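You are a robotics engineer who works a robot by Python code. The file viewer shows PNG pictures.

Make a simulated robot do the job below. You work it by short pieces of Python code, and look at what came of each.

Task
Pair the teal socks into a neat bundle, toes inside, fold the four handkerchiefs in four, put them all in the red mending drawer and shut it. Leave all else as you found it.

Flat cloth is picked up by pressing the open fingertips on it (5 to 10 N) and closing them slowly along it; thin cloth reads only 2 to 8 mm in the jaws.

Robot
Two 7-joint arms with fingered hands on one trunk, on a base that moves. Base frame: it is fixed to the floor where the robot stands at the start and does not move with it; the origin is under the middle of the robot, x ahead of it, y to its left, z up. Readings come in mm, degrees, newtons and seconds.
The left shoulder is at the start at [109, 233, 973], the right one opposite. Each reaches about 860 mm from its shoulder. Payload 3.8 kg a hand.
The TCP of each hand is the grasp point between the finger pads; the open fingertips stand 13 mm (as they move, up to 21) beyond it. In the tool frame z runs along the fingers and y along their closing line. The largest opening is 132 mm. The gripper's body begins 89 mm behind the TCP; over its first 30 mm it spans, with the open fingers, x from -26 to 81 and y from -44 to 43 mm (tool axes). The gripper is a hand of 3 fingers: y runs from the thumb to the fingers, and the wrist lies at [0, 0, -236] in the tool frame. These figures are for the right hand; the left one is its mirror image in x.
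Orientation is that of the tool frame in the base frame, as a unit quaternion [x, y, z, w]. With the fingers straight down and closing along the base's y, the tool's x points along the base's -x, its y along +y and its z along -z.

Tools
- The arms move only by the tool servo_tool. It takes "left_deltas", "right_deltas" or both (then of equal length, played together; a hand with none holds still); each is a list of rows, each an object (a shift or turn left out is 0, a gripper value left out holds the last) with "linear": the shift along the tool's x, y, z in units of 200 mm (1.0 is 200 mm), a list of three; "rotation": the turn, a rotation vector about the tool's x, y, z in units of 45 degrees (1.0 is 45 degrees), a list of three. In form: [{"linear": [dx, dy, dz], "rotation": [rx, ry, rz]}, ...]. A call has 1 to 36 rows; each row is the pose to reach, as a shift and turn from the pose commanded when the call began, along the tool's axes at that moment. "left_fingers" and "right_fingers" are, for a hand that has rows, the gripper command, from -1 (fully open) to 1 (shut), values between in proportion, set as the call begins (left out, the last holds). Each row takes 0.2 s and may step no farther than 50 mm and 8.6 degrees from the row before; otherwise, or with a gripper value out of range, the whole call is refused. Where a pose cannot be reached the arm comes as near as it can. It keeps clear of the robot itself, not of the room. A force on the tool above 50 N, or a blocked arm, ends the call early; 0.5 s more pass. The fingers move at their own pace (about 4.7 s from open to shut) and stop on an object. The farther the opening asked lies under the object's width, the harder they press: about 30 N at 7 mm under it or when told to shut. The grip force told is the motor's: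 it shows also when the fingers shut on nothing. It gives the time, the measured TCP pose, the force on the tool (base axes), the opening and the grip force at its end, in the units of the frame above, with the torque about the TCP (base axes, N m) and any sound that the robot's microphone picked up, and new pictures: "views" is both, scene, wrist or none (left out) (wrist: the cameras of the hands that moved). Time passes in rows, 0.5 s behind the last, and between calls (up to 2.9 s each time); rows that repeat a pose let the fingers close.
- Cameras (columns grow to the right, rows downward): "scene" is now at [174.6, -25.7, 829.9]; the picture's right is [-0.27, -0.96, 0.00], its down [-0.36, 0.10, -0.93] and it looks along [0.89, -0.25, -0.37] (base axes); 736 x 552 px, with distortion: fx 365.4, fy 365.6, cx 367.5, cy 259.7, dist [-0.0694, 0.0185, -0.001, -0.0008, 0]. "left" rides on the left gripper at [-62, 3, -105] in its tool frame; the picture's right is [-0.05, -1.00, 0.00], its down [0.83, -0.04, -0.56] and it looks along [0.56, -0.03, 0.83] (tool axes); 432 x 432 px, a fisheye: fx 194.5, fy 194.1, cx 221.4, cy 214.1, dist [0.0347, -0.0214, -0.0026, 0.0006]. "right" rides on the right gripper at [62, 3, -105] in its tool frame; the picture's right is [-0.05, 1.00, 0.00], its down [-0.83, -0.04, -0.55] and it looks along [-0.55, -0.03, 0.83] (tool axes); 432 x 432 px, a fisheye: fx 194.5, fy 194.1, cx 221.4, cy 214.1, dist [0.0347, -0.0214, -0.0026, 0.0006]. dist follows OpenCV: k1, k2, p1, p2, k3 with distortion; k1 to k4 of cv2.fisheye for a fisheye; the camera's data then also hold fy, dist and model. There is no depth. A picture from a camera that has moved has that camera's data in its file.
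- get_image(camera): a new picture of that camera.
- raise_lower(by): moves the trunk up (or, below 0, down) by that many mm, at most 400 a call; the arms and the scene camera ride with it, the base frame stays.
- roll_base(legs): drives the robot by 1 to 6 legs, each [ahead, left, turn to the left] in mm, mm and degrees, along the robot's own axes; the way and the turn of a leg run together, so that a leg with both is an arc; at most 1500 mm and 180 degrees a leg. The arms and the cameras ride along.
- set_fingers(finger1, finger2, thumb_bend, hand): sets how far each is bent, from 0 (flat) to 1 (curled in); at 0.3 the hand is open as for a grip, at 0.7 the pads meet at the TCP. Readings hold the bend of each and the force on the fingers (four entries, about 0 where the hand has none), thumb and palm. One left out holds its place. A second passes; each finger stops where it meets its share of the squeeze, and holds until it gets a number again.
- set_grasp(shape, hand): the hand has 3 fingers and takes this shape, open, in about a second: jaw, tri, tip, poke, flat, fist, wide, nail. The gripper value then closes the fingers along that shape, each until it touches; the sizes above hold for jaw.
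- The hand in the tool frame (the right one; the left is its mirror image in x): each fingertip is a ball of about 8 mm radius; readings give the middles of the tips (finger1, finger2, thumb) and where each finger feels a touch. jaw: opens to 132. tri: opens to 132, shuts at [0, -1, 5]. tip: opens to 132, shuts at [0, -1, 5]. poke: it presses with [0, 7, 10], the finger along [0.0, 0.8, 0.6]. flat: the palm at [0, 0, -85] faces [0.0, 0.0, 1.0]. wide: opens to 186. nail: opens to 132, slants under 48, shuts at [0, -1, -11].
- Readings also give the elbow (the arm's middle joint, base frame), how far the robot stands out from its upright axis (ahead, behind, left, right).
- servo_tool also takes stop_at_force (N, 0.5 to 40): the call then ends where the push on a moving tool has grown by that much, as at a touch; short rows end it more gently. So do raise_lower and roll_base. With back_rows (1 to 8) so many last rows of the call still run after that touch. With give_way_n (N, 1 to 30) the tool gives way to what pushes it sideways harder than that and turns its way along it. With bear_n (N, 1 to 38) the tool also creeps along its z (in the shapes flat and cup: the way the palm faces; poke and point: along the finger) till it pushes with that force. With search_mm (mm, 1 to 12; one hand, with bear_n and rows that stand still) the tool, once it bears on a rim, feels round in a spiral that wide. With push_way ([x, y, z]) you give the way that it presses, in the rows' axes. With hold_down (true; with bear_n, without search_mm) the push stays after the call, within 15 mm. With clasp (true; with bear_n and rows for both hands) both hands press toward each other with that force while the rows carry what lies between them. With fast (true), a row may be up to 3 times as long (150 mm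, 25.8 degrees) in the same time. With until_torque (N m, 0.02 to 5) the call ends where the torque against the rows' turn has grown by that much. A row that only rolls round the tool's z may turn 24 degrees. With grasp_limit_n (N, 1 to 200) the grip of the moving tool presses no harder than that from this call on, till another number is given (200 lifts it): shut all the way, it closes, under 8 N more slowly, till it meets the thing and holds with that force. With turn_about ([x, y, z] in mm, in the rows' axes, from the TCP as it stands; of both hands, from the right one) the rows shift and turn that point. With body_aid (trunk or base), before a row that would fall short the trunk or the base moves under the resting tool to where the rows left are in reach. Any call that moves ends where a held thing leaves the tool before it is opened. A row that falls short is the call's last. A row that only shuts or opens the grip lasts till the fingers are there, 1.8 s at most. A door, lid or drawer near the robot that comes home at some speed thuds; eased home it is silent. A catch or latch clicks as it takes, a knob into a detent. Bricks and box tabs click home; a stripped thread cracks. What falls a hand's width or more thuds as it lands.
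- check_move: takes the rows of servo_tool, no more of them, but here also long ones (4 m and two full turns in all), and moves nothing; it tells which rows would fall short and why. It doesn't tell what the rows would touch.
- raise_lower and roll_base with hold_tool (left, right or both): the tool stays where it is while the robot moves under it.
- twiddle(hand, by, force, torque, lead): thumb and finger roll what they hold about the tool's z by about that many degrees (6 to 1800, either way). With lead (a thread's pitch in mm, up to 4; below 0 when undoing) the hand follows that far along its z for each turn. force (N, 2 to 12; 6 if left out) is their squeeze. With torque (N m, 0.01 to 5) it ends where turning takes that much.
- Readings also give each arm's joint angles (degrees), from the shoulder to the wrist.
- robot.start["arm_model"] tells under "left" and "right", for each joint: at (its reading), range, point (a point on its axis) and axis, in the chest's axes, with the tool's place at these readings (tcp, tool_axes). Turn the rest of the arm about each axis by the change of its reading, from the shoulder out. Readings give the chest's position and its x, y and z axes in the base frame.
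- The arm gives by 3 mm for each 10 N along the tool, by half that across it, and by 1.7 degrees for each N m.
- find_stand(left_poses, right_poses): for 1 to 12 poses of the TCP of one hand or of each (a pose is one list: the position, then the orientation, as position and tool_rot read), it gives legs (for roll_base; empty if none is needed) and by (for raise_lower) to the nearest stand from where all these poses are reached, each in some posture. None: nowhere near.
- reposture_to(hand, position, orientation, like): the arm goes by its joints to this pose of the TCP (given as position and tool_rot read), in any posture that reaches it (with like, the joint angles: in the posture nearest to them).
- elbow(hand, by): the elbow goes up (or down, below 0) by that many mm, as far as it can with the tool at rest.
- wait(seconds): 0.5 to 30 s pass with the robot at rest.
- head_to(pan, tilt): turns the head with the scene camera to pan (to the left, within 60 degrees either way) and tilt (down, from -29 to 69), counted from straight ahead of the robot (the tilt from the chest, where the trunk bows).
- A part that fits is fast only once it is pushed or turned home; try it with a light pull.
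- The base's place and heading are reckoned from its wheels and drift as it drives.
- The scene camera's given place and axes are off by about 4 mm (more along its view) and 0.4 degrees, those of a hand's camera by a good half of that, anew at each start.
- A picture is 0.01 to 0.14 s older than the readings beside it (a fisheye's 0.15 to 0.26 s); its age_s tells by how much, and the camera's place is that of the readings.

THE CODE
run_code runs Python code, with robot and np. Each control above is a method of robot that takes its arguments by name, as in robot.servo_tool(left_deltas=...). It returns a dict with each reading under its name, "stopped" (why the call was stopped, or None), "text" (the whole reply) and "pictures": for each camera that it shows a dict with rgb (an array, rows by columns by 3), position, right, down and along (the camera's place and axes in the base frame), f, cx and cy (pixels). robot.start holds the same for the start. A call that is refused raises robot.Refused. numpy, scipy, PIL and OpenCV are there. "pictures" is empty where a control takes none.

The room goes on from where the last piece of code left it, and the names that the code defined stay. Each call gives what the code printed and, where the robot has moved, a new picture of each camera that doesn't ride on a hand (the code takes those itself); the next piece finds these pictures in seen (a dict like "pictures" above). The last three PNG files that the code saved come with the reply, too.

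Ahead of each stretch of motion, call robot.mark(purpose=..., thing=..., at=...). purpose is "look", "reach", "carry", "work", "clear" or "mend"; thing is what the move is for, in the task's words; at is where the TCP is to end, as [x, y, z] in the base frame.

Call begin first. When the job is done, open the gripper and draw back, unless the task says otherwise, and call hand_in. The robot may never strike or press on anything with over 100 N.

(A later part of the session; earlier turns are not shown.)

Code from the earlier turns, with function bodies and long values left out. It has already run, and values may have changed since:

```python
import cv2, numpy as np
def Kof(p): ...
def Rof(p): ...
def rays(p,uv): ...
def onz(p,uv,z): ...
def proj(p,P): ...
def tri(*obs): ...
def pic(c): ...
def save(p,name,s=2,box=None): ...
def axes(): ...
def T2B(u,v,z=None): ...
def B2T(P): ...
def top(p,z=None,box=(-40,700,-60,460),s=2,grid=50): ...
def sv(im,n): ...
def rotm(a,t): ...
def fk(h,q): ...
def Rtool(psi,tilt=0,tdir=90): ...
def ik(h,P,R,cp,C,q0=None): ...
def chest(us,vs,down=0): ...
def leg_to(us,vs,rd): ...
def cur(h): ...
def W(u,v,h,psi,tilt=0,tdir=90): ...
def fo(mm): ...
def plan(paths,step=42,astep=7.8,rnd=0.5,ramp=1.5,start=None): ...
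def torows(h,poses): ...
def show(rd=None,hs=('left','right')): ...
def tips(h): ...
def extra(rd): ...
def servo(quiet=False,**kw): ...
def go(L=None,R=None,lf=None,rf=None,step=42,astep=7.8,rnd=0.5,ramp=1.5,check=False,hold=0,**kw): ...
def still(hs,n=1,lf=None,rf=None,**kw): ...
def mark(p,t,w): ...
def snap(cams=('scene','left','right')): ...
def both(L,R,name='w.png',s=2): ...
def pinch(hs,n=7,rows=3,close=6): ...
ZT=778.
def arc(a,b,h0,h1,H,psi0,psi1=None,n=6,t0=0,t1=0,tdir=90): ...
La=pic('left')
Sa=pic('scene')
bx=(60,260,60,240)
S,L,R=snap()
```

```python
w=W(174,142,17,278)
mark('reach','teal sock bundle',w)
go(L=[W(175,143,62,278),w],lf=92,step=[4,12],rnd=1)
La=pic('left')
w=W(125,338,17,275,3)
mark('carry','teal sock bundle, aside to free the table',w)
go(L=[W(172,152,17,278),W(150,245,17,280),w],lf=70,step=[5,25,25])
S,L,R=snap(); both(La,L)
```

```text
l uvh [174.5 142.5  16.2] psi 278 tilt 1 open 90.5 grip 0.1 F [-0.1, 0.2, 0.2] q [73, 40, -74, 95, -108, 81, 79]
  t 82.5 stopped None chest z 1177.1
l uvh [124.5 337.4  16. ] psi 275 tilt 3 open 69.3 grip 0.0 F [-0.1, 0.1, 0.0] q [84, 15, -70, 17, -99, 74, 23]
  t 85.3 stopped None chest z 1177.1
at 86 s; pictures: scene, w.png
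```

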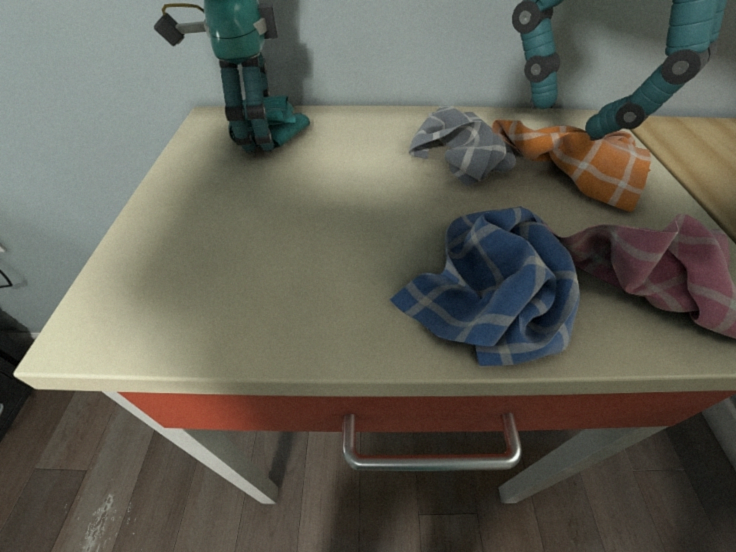

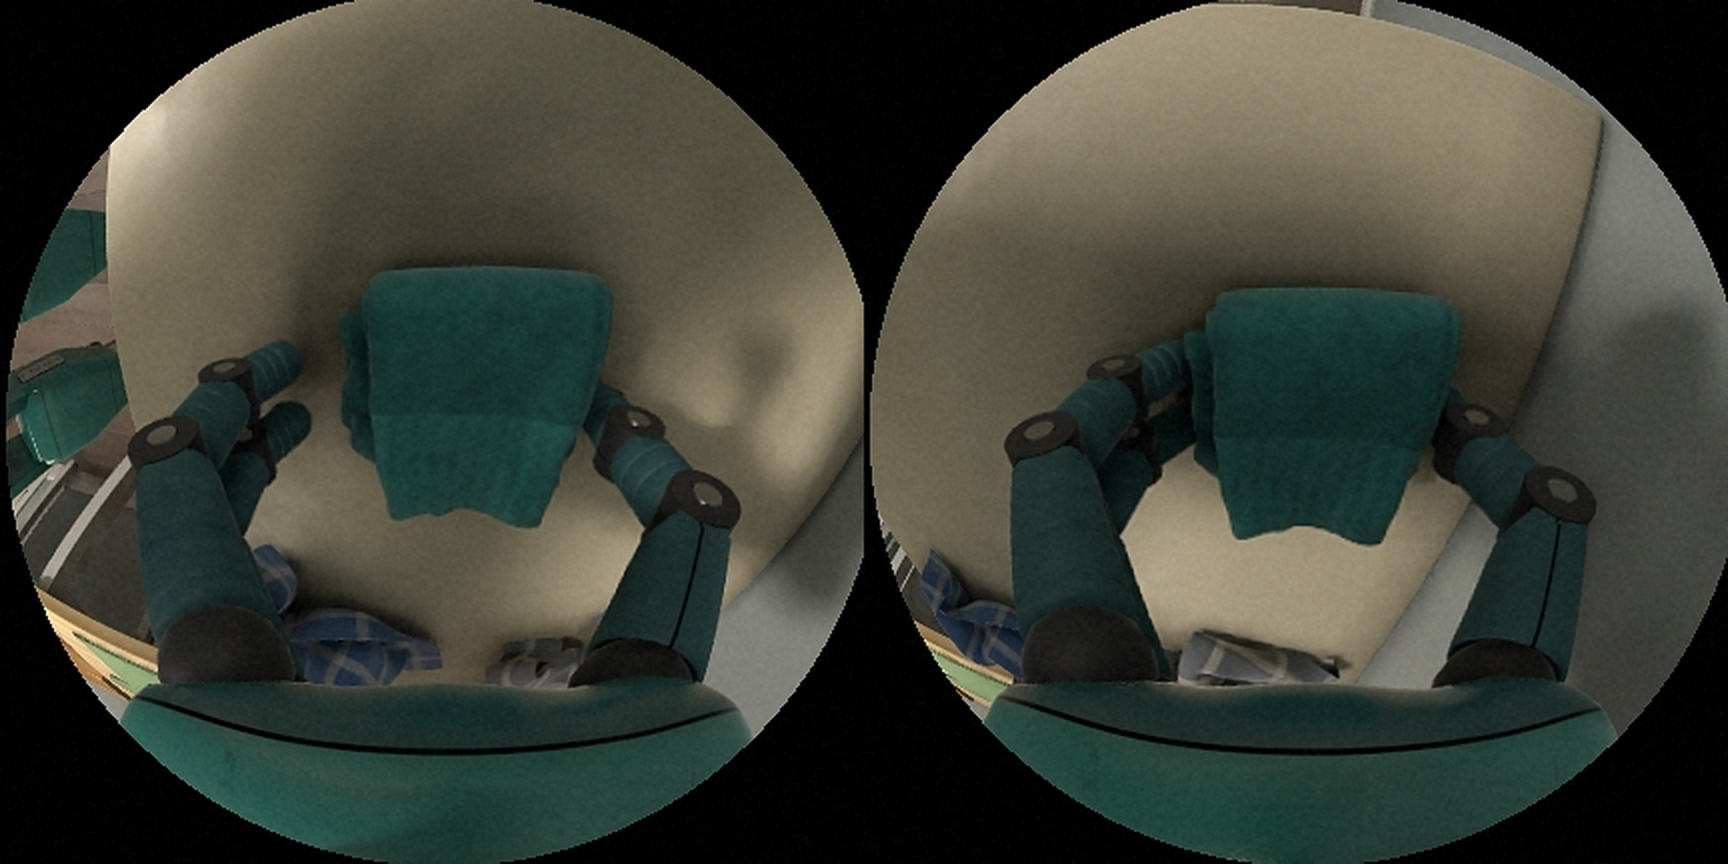

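```python
def loc(p,uv,h=3):
    X=B2T(onz(p,uv,ZT+h)); return X[:,:2]
print('B',loc(R,[(200.8,113)]),loc(S,[(519,207)]),' A',loc(S,[(390.5,300)]))
mark('clear','teal sock bundle',W(125,332,85,280,6))
go(L=[W(125,334,19,275,3)],lf=94,hold=3,quiet=True)
wl=W(309,63,55,340); wr=W(423,168,60,240)
Lp=[W(125,332,80,278,6),W(230,170,100,310),W(300,70,80,337),wl]
Rp=[W(440,150,135,295),W(450,175,110,260),W(430,172,80,243),wr]
go(L=Lp,R=Rp,check=True)
```

```text
B [[436.8 189.3]] [[429.1 186. ]]  A [[286.2  65.6]]
13 rows: every row is in reach
left fingertips at the last pose, as now bent (base frame): [[552.0, -214.0, 829.0], [576.0, -215.0, 828.0], [572.0, -104.0, 830.0]]
right fingertips at the last pose, as now bent (base frame): [[675.0, -248.0, 833.0], [681.0, -224.0, 833.0], [722.0, -247.0, 834.0]]
at 87 s; pictures: scene
```

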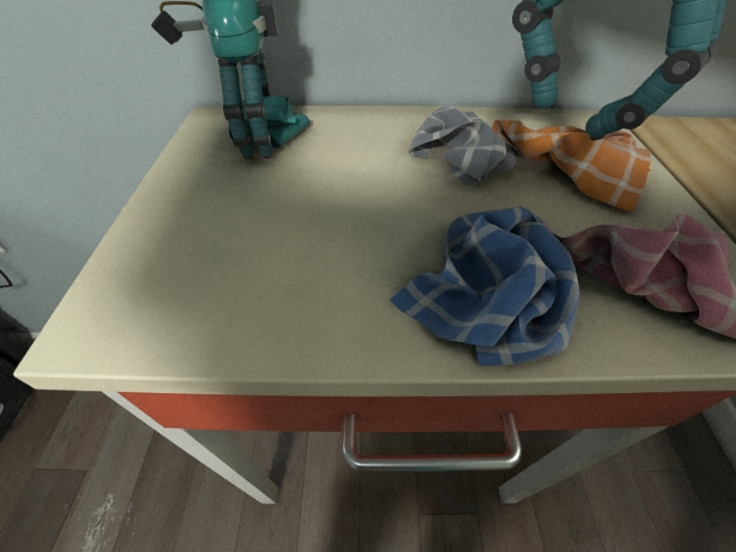

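```python
go(L=[W(126,332,66,276,6)],quiet=True,ramp=1)
mark('reach','two corners of the blue handkerchief',wl)
go(L=[W(150,295,90,285,3)]+Lp[1:],R=Rp,lf=18,rf=18)
S,L,R=snap(); both(L,R)
def ovl(p,h,box,hz=3,s=4,pts=None,grid=10):
    im=top(p,z=ZT+hz,box=box,s=s,grid=0)
    ov=im.copy()
    for a in range(int(np.ceil(box[0]/grid))*grid,int(box[1]),grid):
        x=int((a-box[0])*s); cv2.line(ov,(x,0),(x,im.shape[0]),(255,255,0),1)
    for a in range(int(np.ceil(box[2]/grid))*grid,int(box[3]),grid):
        y=int((box[3]-a)*s); cv2.line(ov,(0,y),(im.shape[1],y),(255,255,0),1)
    im=cv2.addWeighted(ov,0.15,im,1.15,0)
    for a in range(int(np.ceil(box[0]/grid/2))*grid*2,int(box[1]),grid*2):
        cv2.putText(im,str(a),(int((a-box[0])*s)+2,12),0,0.45,(255,255,255),1)
    for a in range(int(np.ceil(box[2]/grid/2))*grid*2,int(box[3]),grid*2):
        cv2.putText(im,str(a),(2,int((box[3]-a)*s)-2),0,0.45,(255,255,255),1)
    if h:
        for t in tips(h): cv2.circle(im,(int((t[0]-box[0])*s),int((box[3]-t[1])*s)),8*s,(255,0,0),1)
    return im
def handviews(name='t.png',hz=3,w=80,s=5,hs=('left','right')):
    ims=[]
    for h in hs:
        c=B2T(cur(h)[0]); ims.append(ovl(pic(h),h,(c[0]-w,c[0]+w,c[1]-w,c[1]+w),hz,s)[:2*w*s,:2*w*s])
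    sv(np.concatenate(ims,1),name)
handviews()
```

```text
l uvh [310.4  63.9  55. ] psi 340 tilt 0 open 18.6 grip 0.0 F [-0.1, 0.6, -0.1] q [78, 22, -73, 98, -110, 90, 160]
r uvh [423.3 168.2  59.8] psi 240 tilt 0 open 17.7 grip 0.0 F [-0.4, 0.5, 0.0] q [77, 50, -75, 96, -100, 80, 92]
  t 90.8 stopped None chest z 1177.1
at 91 s; pictures: scene, w.png, t.png
```

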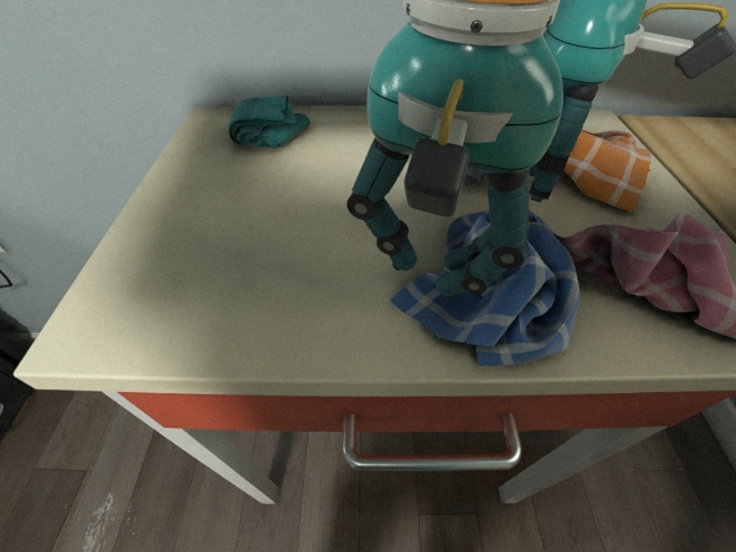

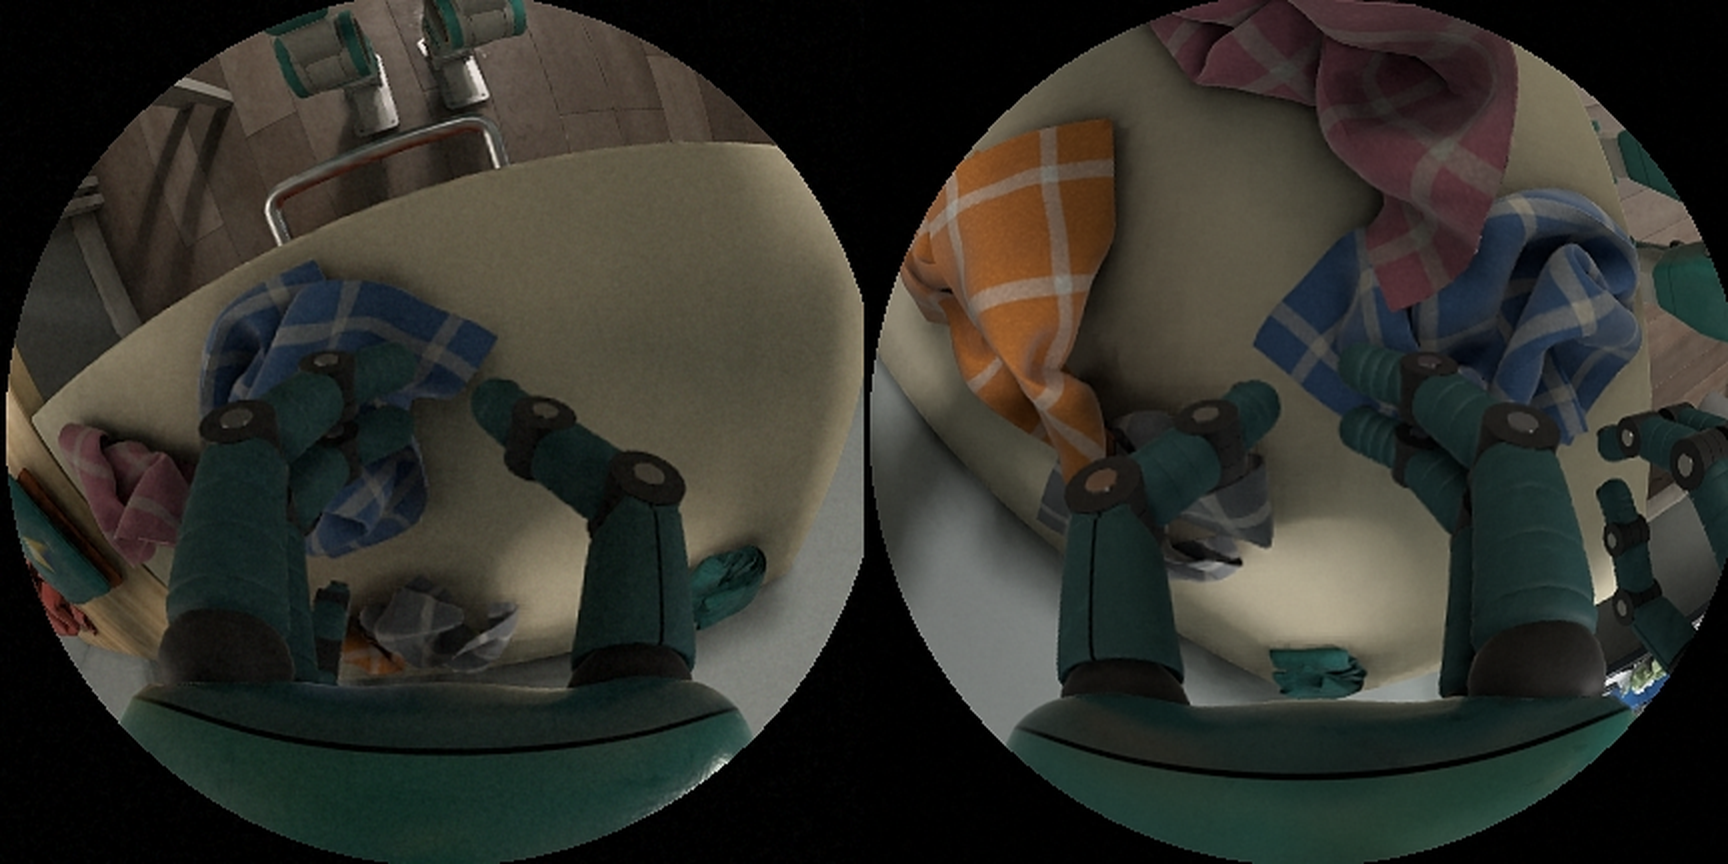

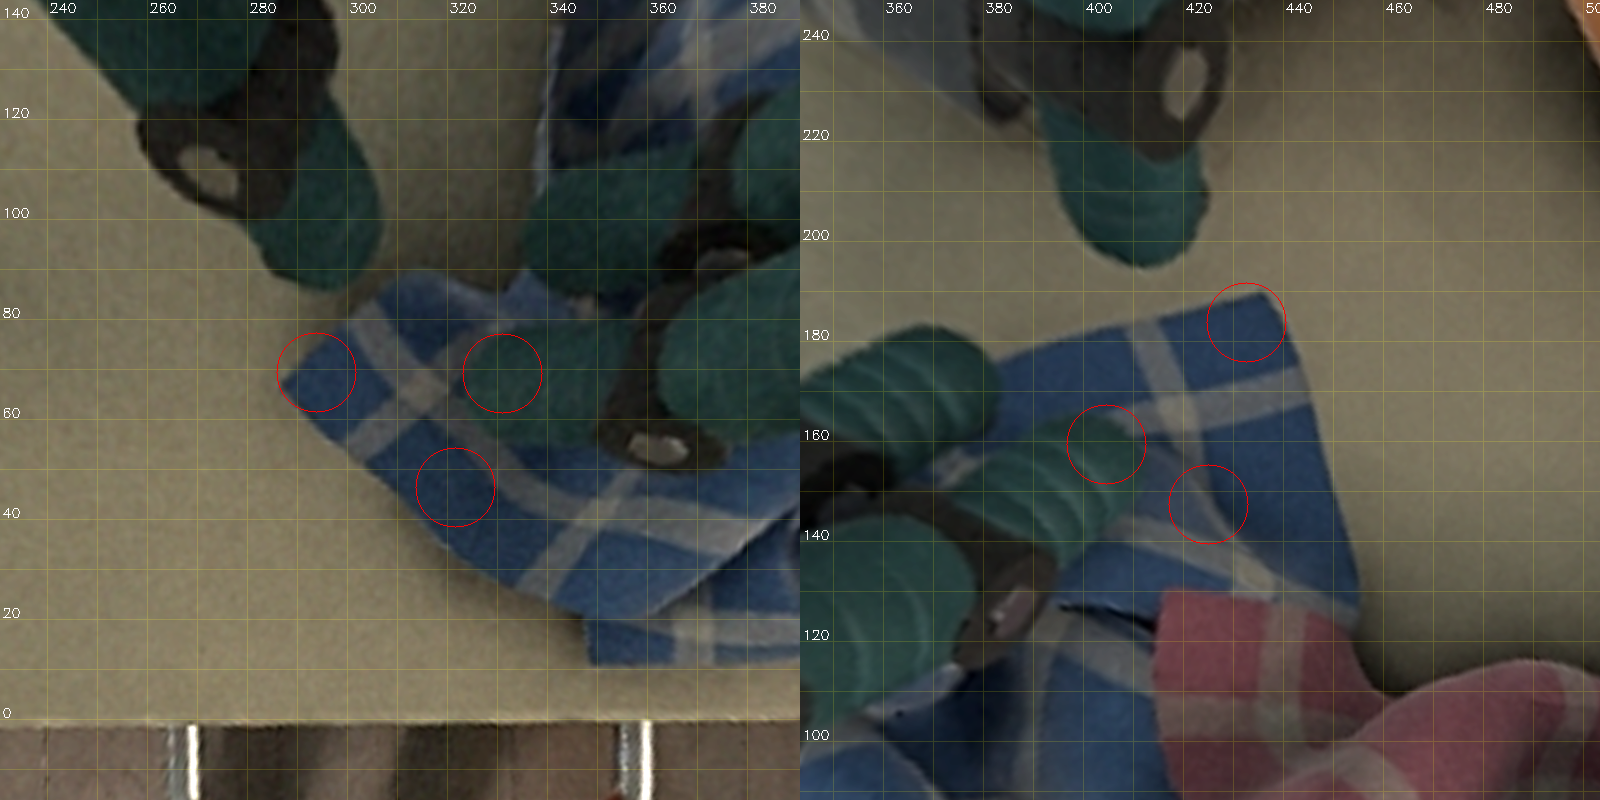

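```python
wl=W(310,63,19,340); wr=W(423.5,168.5,22,240)
go(L=[wl],R=[wr],step=15,quiet=True)
still(['left','right'],4,bear_n=7)
La,Ra=pic('left'),pic('right')
still(['left','right'],2,lf=0,rf=0,bear_n=7)
Lb,Rb=pic('left'),pic('right')
mark('work','spread the blue handkerchief',W(260,110,130,330))
go(L=[W(305,66,50,338),W(262,105,130,330)],R=[W(421,169,53,240),W(410,185,130,238)],step=[20,30])
S,L,R=snap()
def grid(ps,name,s=1.5,box=None,cols=3):
    ims=[(p['rgb'] if box is None else p['rgb'][box[1]:box[3],box[0]:box[2]]) for p in ps]
    while len(ims)%cols: ims.append(ims[0]*0)
    save(np.concatenate([np.concatenate(ims[i:i+cols],1) for i in range(0,len(ims),cols)],0),name,s)
grid([La,Lb,Ra,Rb],'w.png',3,(120,110,320,280),2); both(L,R,'x.png')
```

```text
l uvh [310.5  62.6  12.7] psi 340 tilt 0 open 18.3 grip 0.1 F [-0.7, 1.5, 10.3] q [74, 20, -76, 94, -113, 86, 158]
r uvh [423.2 168.6  16.9] psi 240 tilt 0 open 19.1 grip 0.0 F [-0.9, -0.2, 9.5] q [74, 48, -78, 92, -102, 75, 90]
  t 93.6 stopped None chest z 1177.6
l uvh [311.   62.7  13.1] psi 340 tilt 0 open 0.0 grip 29.8 F [0.0, 0.9, 5.8] q [74, 20, -76, 95, -113, 86, 158]
r uvh [423.4 168.8  15.4] psi 240 tilt 0 open 0.0 grip 29.7 F [-0.5, 0.5, 3.0] q [74, 48, -78, 92, -103, 75, 91]
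  t 95.9 stopped None chest z 1177.3
l uvh [261.1 105.1 127.4] psi 330 tilt 0 open 0.0 grip 30.0 F [0.2, 0.3, -0.2] q [83, 32, -67, 101, -101, 94, 144]
r uvh [410.  184.4 128.5] psi 238 tilt 0 open 0.0 grip 30.7 F [-0.4, 0.4, -0.1] q [84, 50, -72, 94, -94, 86, 93]
  t 98.0 stopped None chest z 1177.3
at 98 s; pictures: scene, w.png, x.png
```

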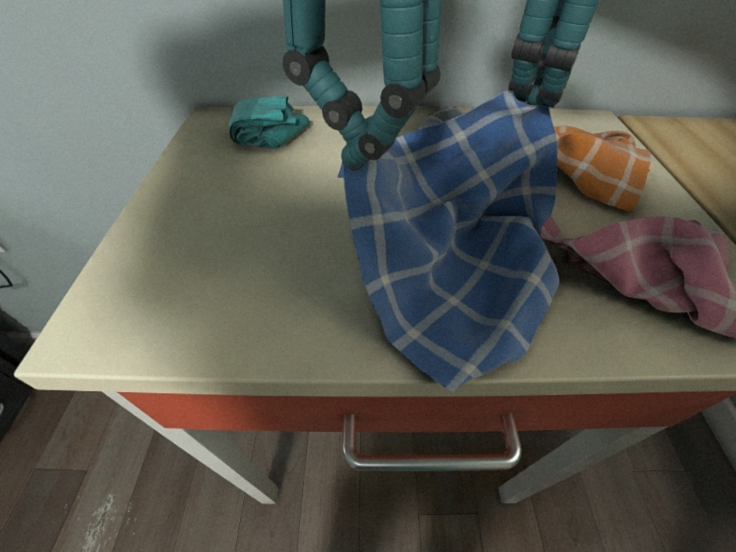

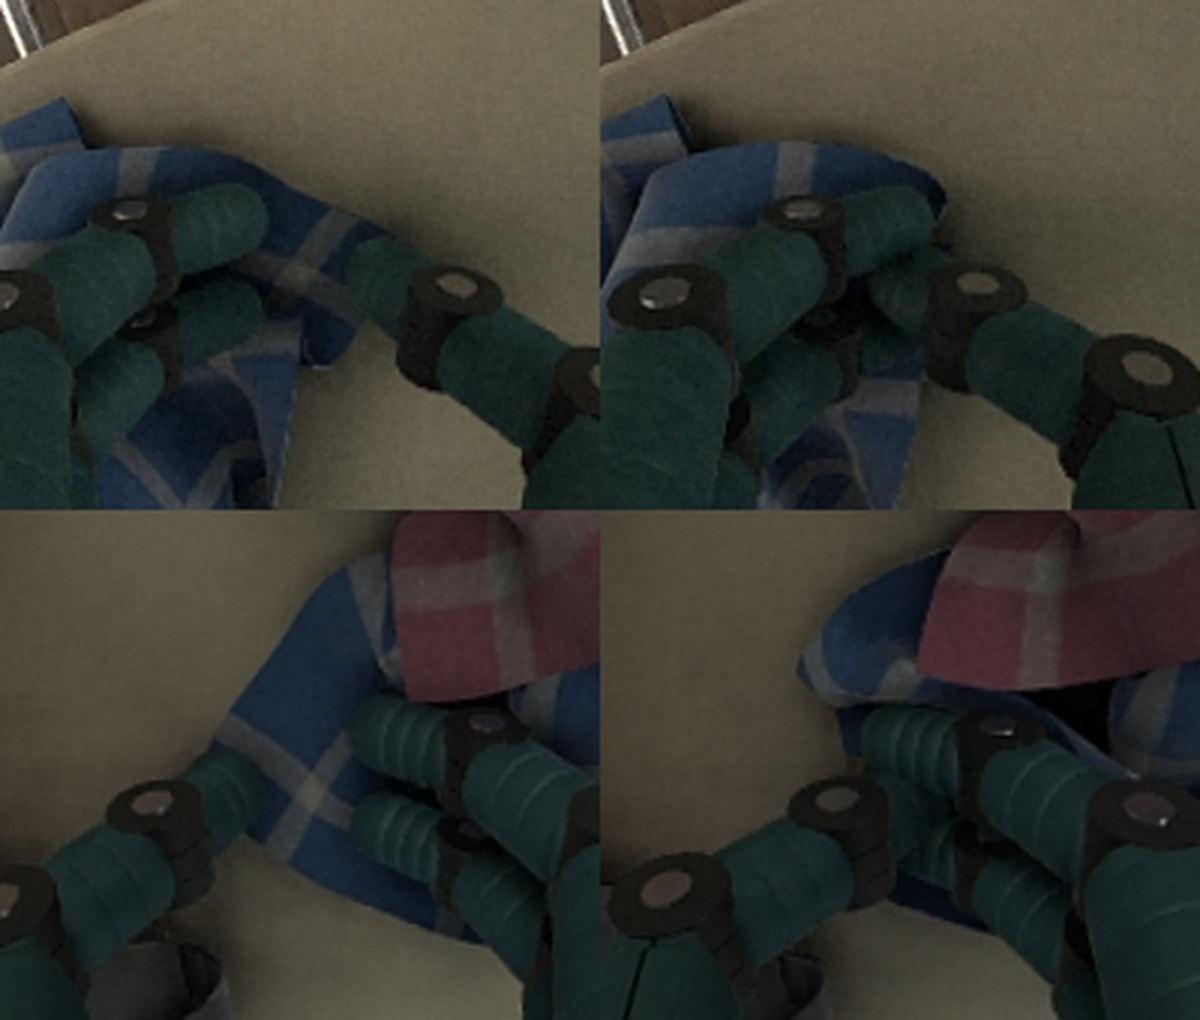

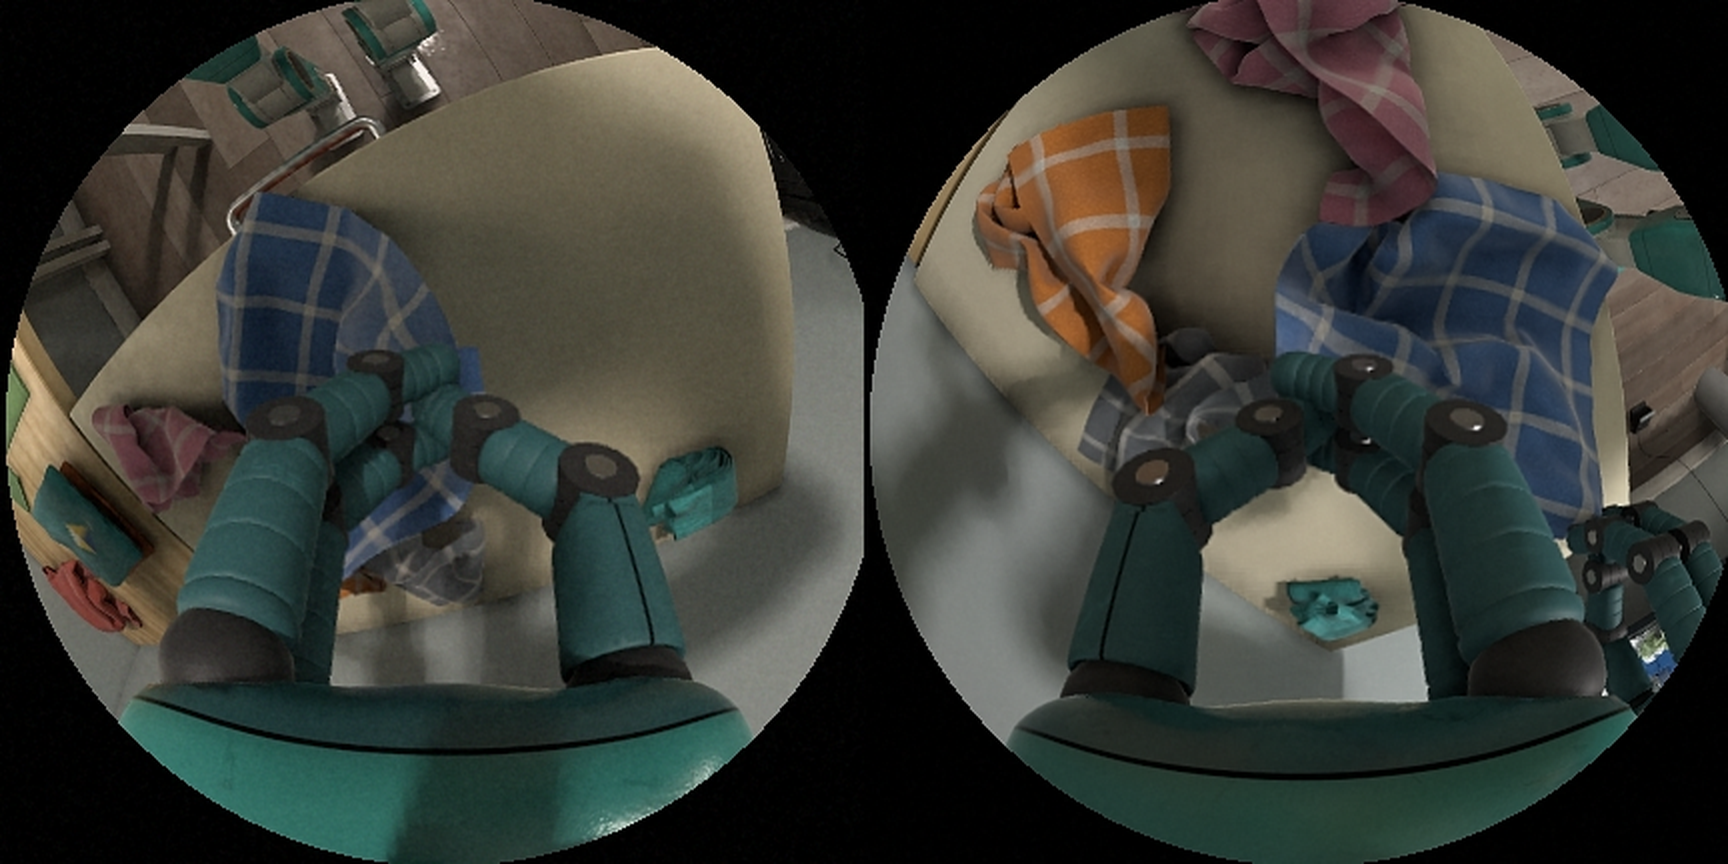

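```python
wl=W(70,45,285,300); wr=W(255,45,285,228)
Lp=[W(215,105,240,320),W(130,70,285,306),wl]; Rp=[W(385,160,240,235),W(313,85,285,230),wr]
c=go(L=Lp,R=Rp,check=True)
if 'every row' in c['text']:
    go(L=Lp,R=Rp,step=35)
S,L,R=snap(); both(L,R,'x.png')
```

```text
9 rows: every row is in reach
left fingertips at the last pose, as now bent (base frame): [[475.0, 71.0, 1057.0], [496.0, 58.0, 1060.0], [485.0, 64.0, 1062.0]]
right fingertips at the last pose, as now bent (base frame): [[533.0, -125.0, 1060.0], [544.0, -103.0, 1059.0], [534.0, -112.0, 1061.0]]
l uvh [ 70.6  45.2 284.6] psi 300 tilt 0 open 0.0 grip 30.2 F [0.2, 0.0, 0.1] q [89, 72, -53, 126, -73, 100, 106]
r uvh [255.3  45.3 284.3] psi 228 tilt 0 open 0.0 grip 2.8 F [-0.2, 0.3, 0.0] q [105, 36, -65, 108, -77, 97, 138]
  t 100.8 stopped None chest z 1177.2
at 101 s; pictures: scene, x.png
```

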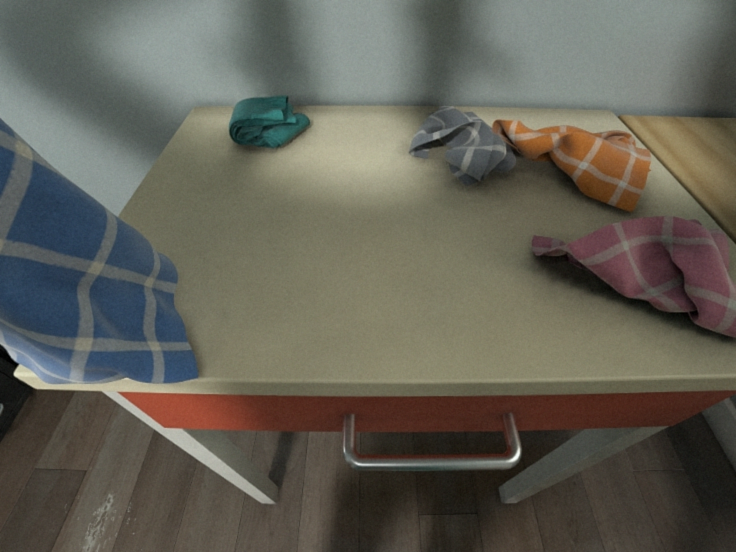

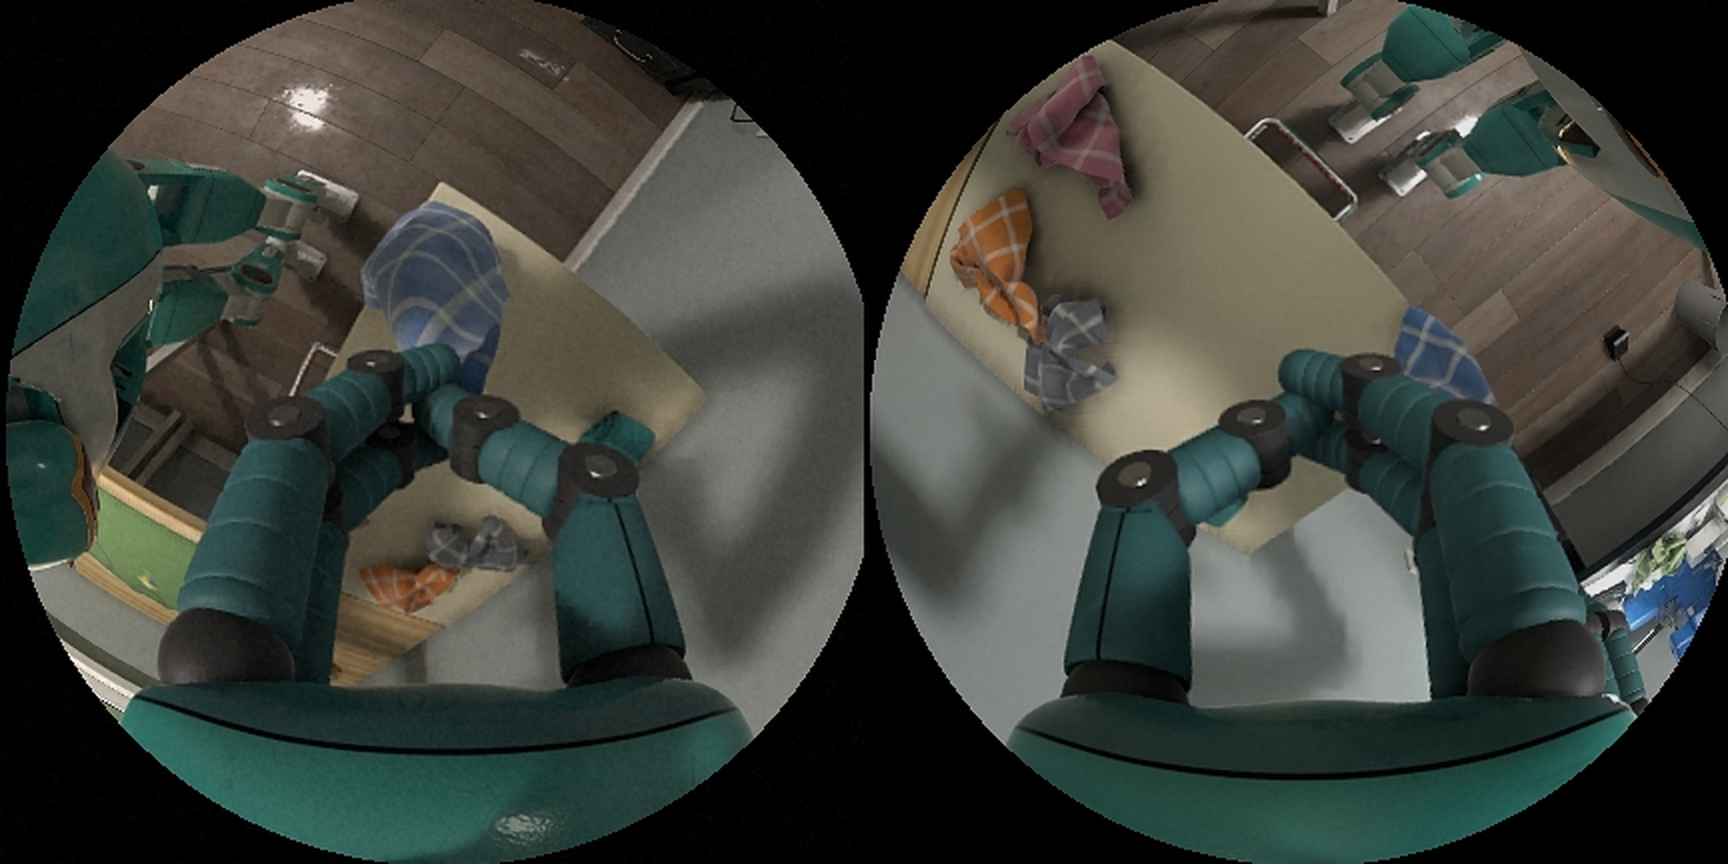

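```python
save(S,'s.png',3.5,(0,100,300,420)); save(L,'l.png',6,(150,70,290,240)); save(R,'r.png',6,(240,130,380,270))
print(S['position'],B2T(S['position']))
print(loc(S,[(199,377)]), B2T(tri((S,(199,377)),(R,(273,153)))[0]))
```

```text
[ 387.2 -167.6 1029.3] [ 267.  -112.8 1029.3]
[[145.8  -2.8]] [144.1   1.2 772. ]
at 101 s; pictures: s.png, l.png, r.png
```

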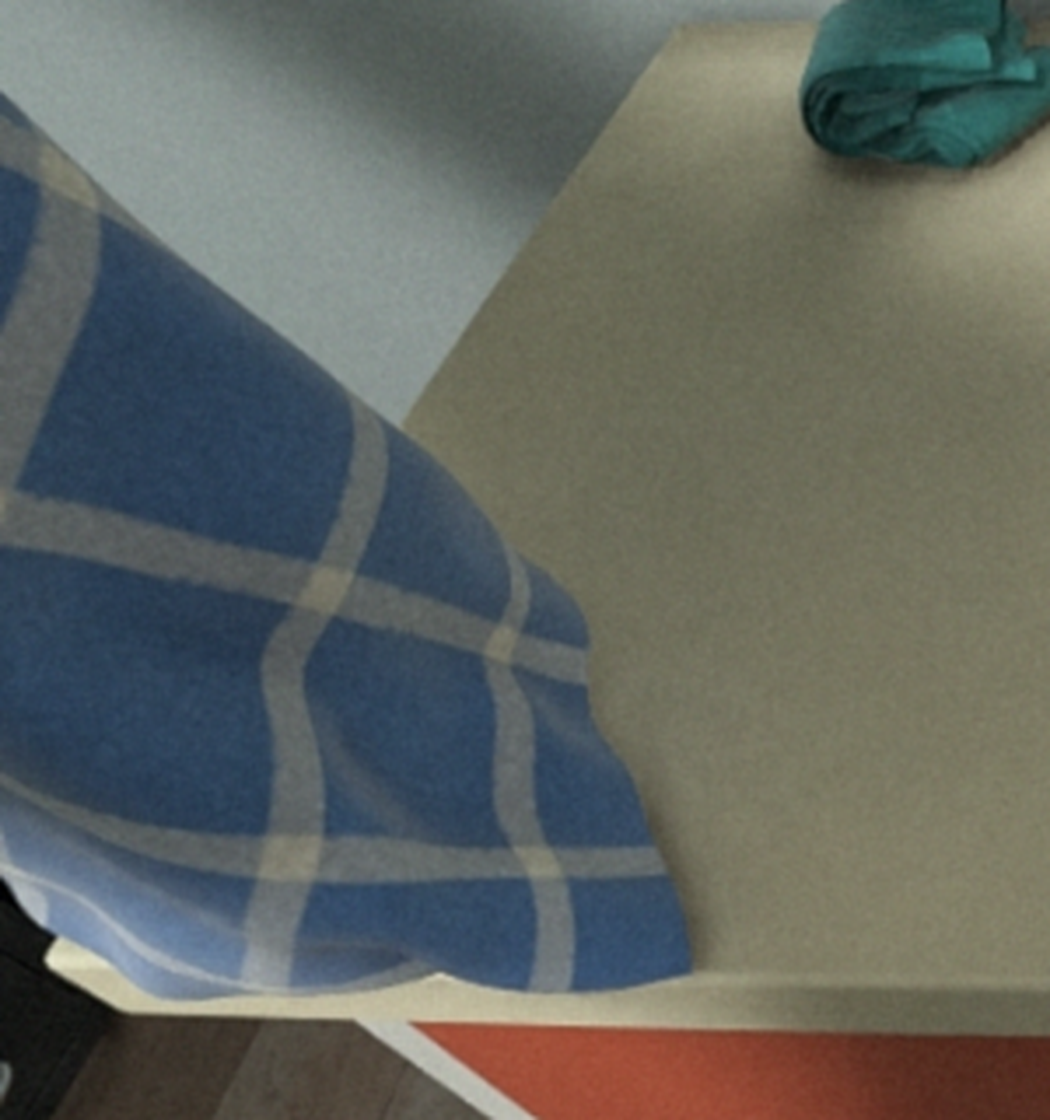

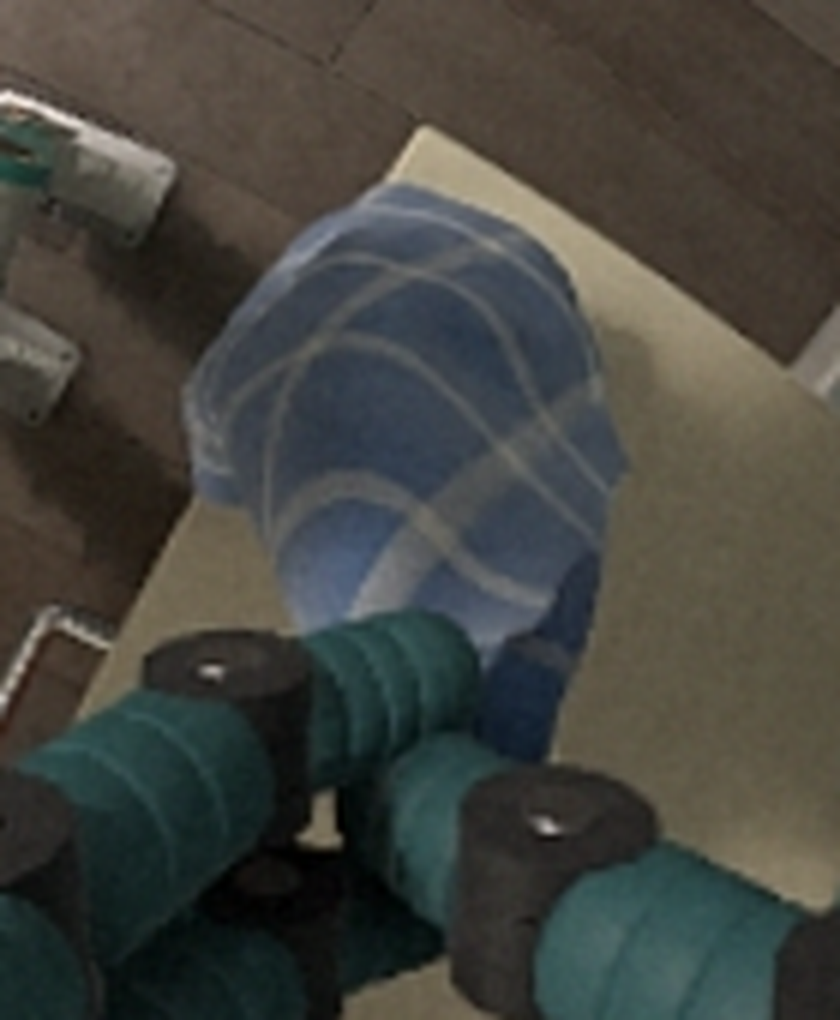

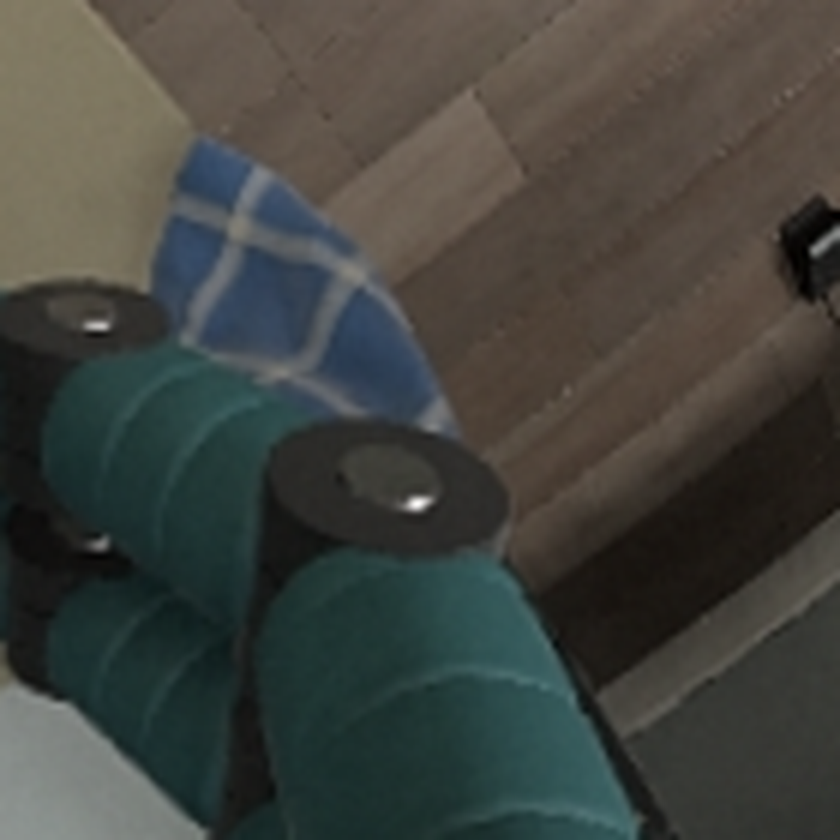

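```python
wl=W(55,45,24,225); wr=W(330,40,130,290)
mark('mend','lay the blue handkerchief open',wl)
Lp=[W(130,110,318,275),W(262,245,312,225)]; Rp=[W(360,60,260,245),W(470,70,200,275)]
go(L=Lp,R=Rp,rf=18,step=38)
Sa=pic('scene'); Ra=pic('right')
Lp=[W(235,220,255,225),W(150,137,115,225),W(85,74,45,225),wl]; Rp=[W(455,65,190,280),W(400,50,160,290),W(345,40,130,300),W(330,40,120,305)]
go(L=Lp,R=Rp,step=32)
S,L,R=snap(); both(L,R,'x.png'); save(Sa,'s.png',1.5)
```

```text
l uvh [260.3 245.7 313.6] psi 225 tilt 0 open 0.0 grip 2.8 F [0.1, 0.2, -0.2] q [108, 26, -67, 56, -85, 102, 9]
r uvh [468.8  69.6 199.4] psi 275 tilt 0 open 18.0 grip 0.0 F [-0.3, 0.3, 0.0] q [81, 71, -62, 124, -86, 91, 66]
  t 104.2 stopped None chest z 1178.1
l uvh [55.1 43.8 25.1] psi 225 tilt 0 open 2.9 grip 29.7 F [0.7, -0.2, -0.1] q [66, 66, -78, 123, -110, 75, 30]
r uvh [330.8  40.1 119.5] psi 305 tilt 0 open 18.0 grip 0.0 F [-0.3, 0.5, 0.0] q [81, 44, -72, 120, -99, 90, 58]
  t 107.7 stopped None chest z 1178.1
at 108 s; pictures: scene, x.png, s.png
```

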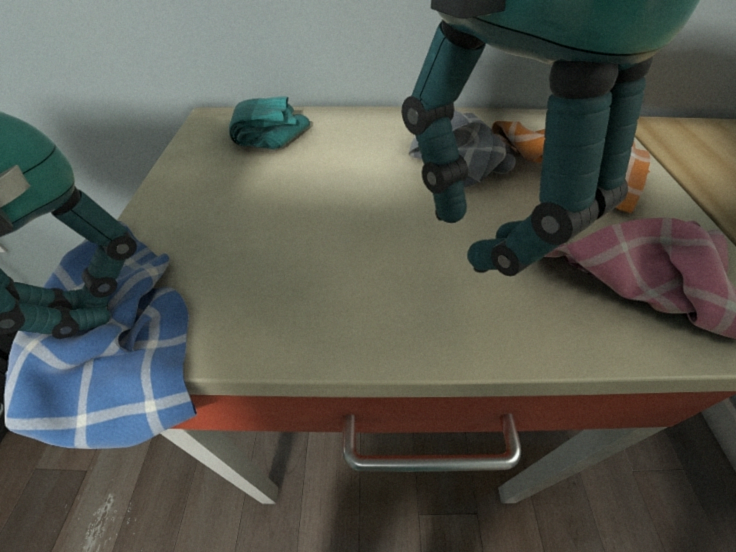

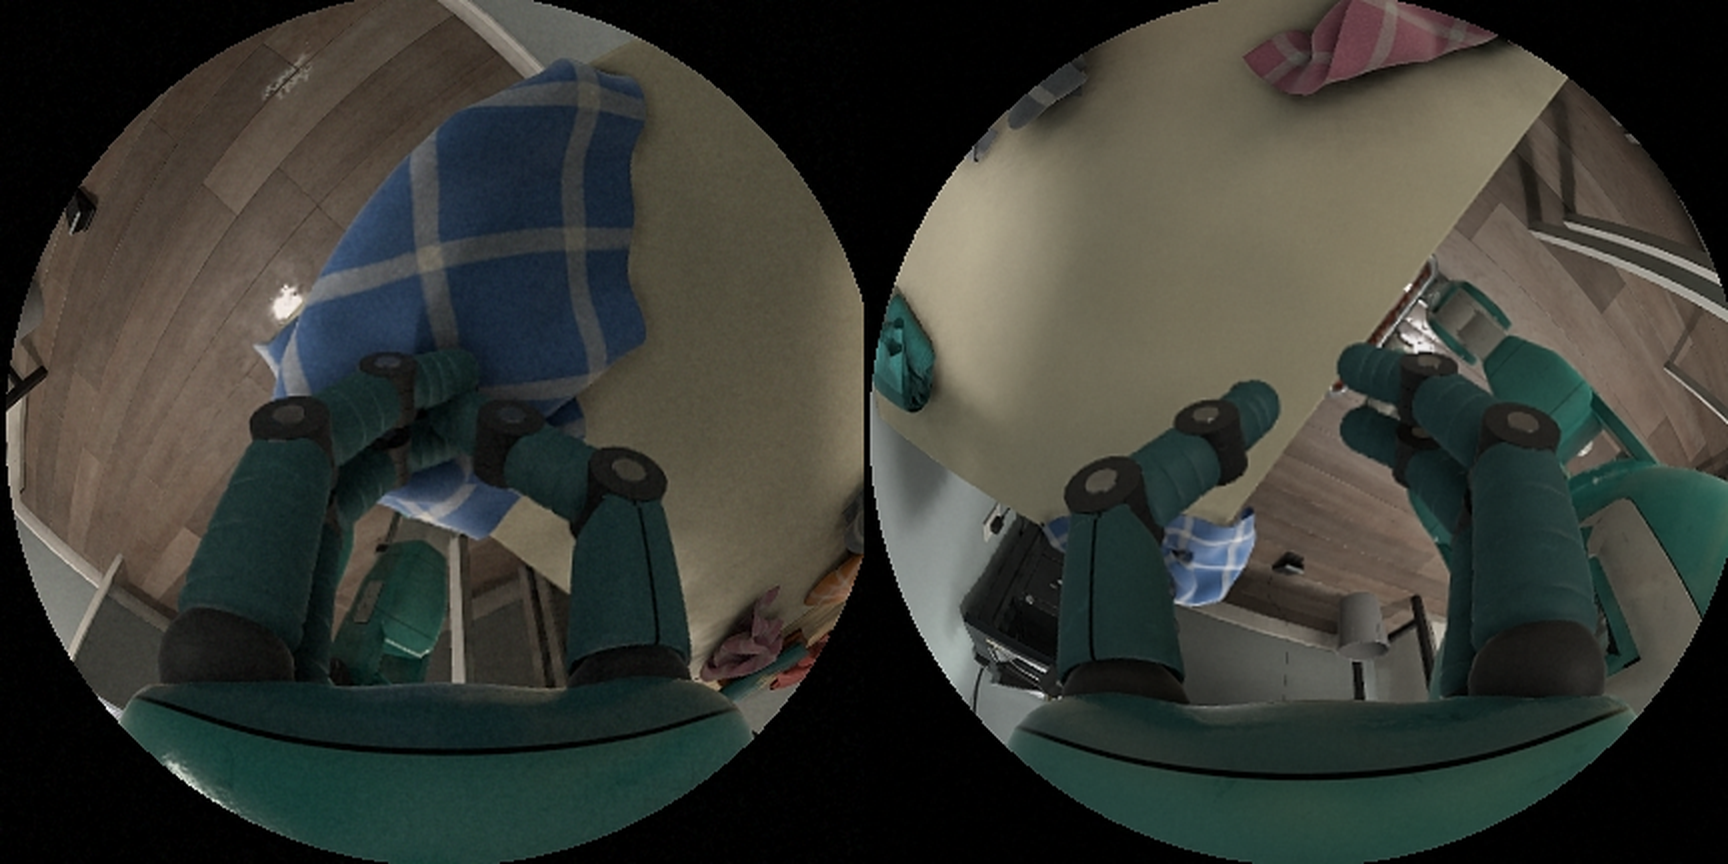

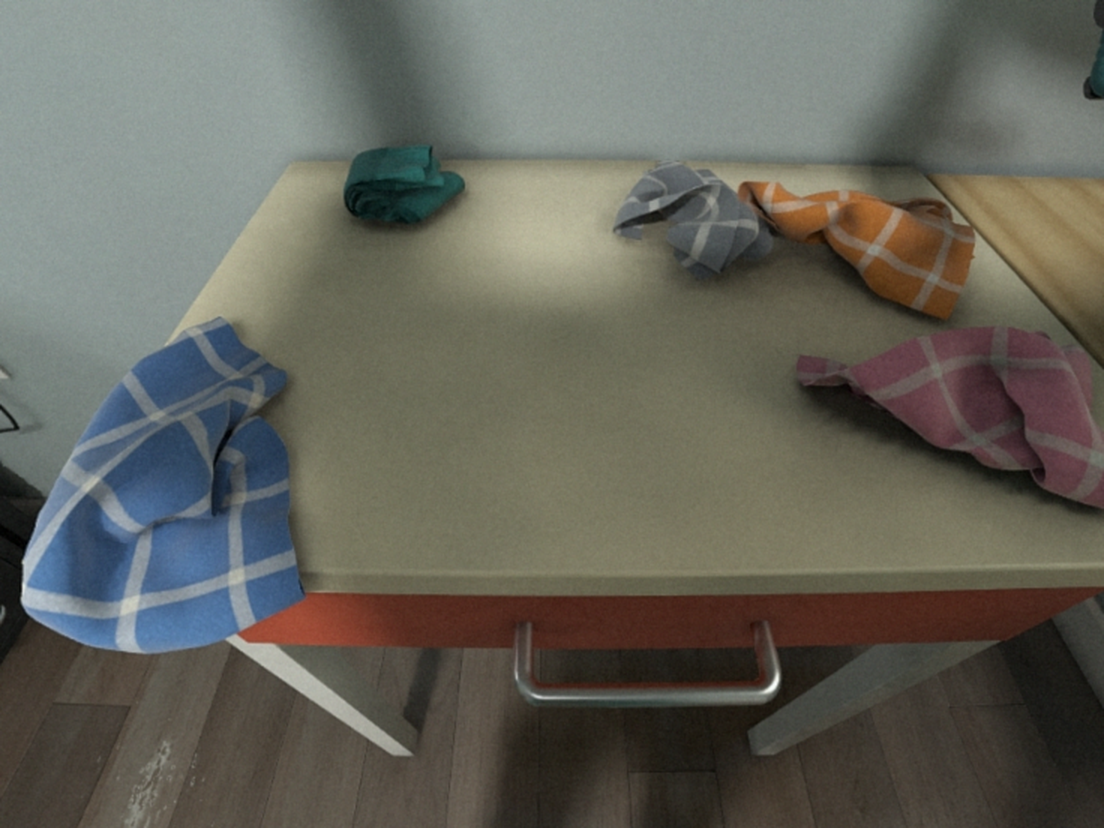

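```python
mark('mend','blue handkerchief, back from the table edge',W(170,112,15,225))
still(['left'],4,bear_n=4)
p=B2T(cur('left')[0]); h0=p[2]-ZT
go(L=[W(165,110,h0,225)],R=[W(365,50,120,305)],step=22,bear_n=None) if False else go(L=[W(160,108,h0,225)],step=22,bear_n=4)
S,L,R=snap(); both(L,R,'x.png'); sv(top(S,z=ZT+3,box=(-40,400,-60,330),s=2.5),'t.png')
```

```text
l uvh [55.1 44.4 18.9] psi 225 tilt 0 open 0.0 grip 8.4 F [0.1, -0.1, 0.4] q [65, 65, -78, 122, -111, 74, 30]
  t 109.1 stopped None chest z 1178.1
l uvh [160.4 107.9  12.6] psi 225 tilt 0 open 0.0 grip 29.8 F [-0.4, 0.8, 3.3] q [72, 44, -77, 103, -109, 79, 30]
  t 111.2 stopped None chest z 1178.1
at 111 s; pictures: scene, x.png, t.png
```

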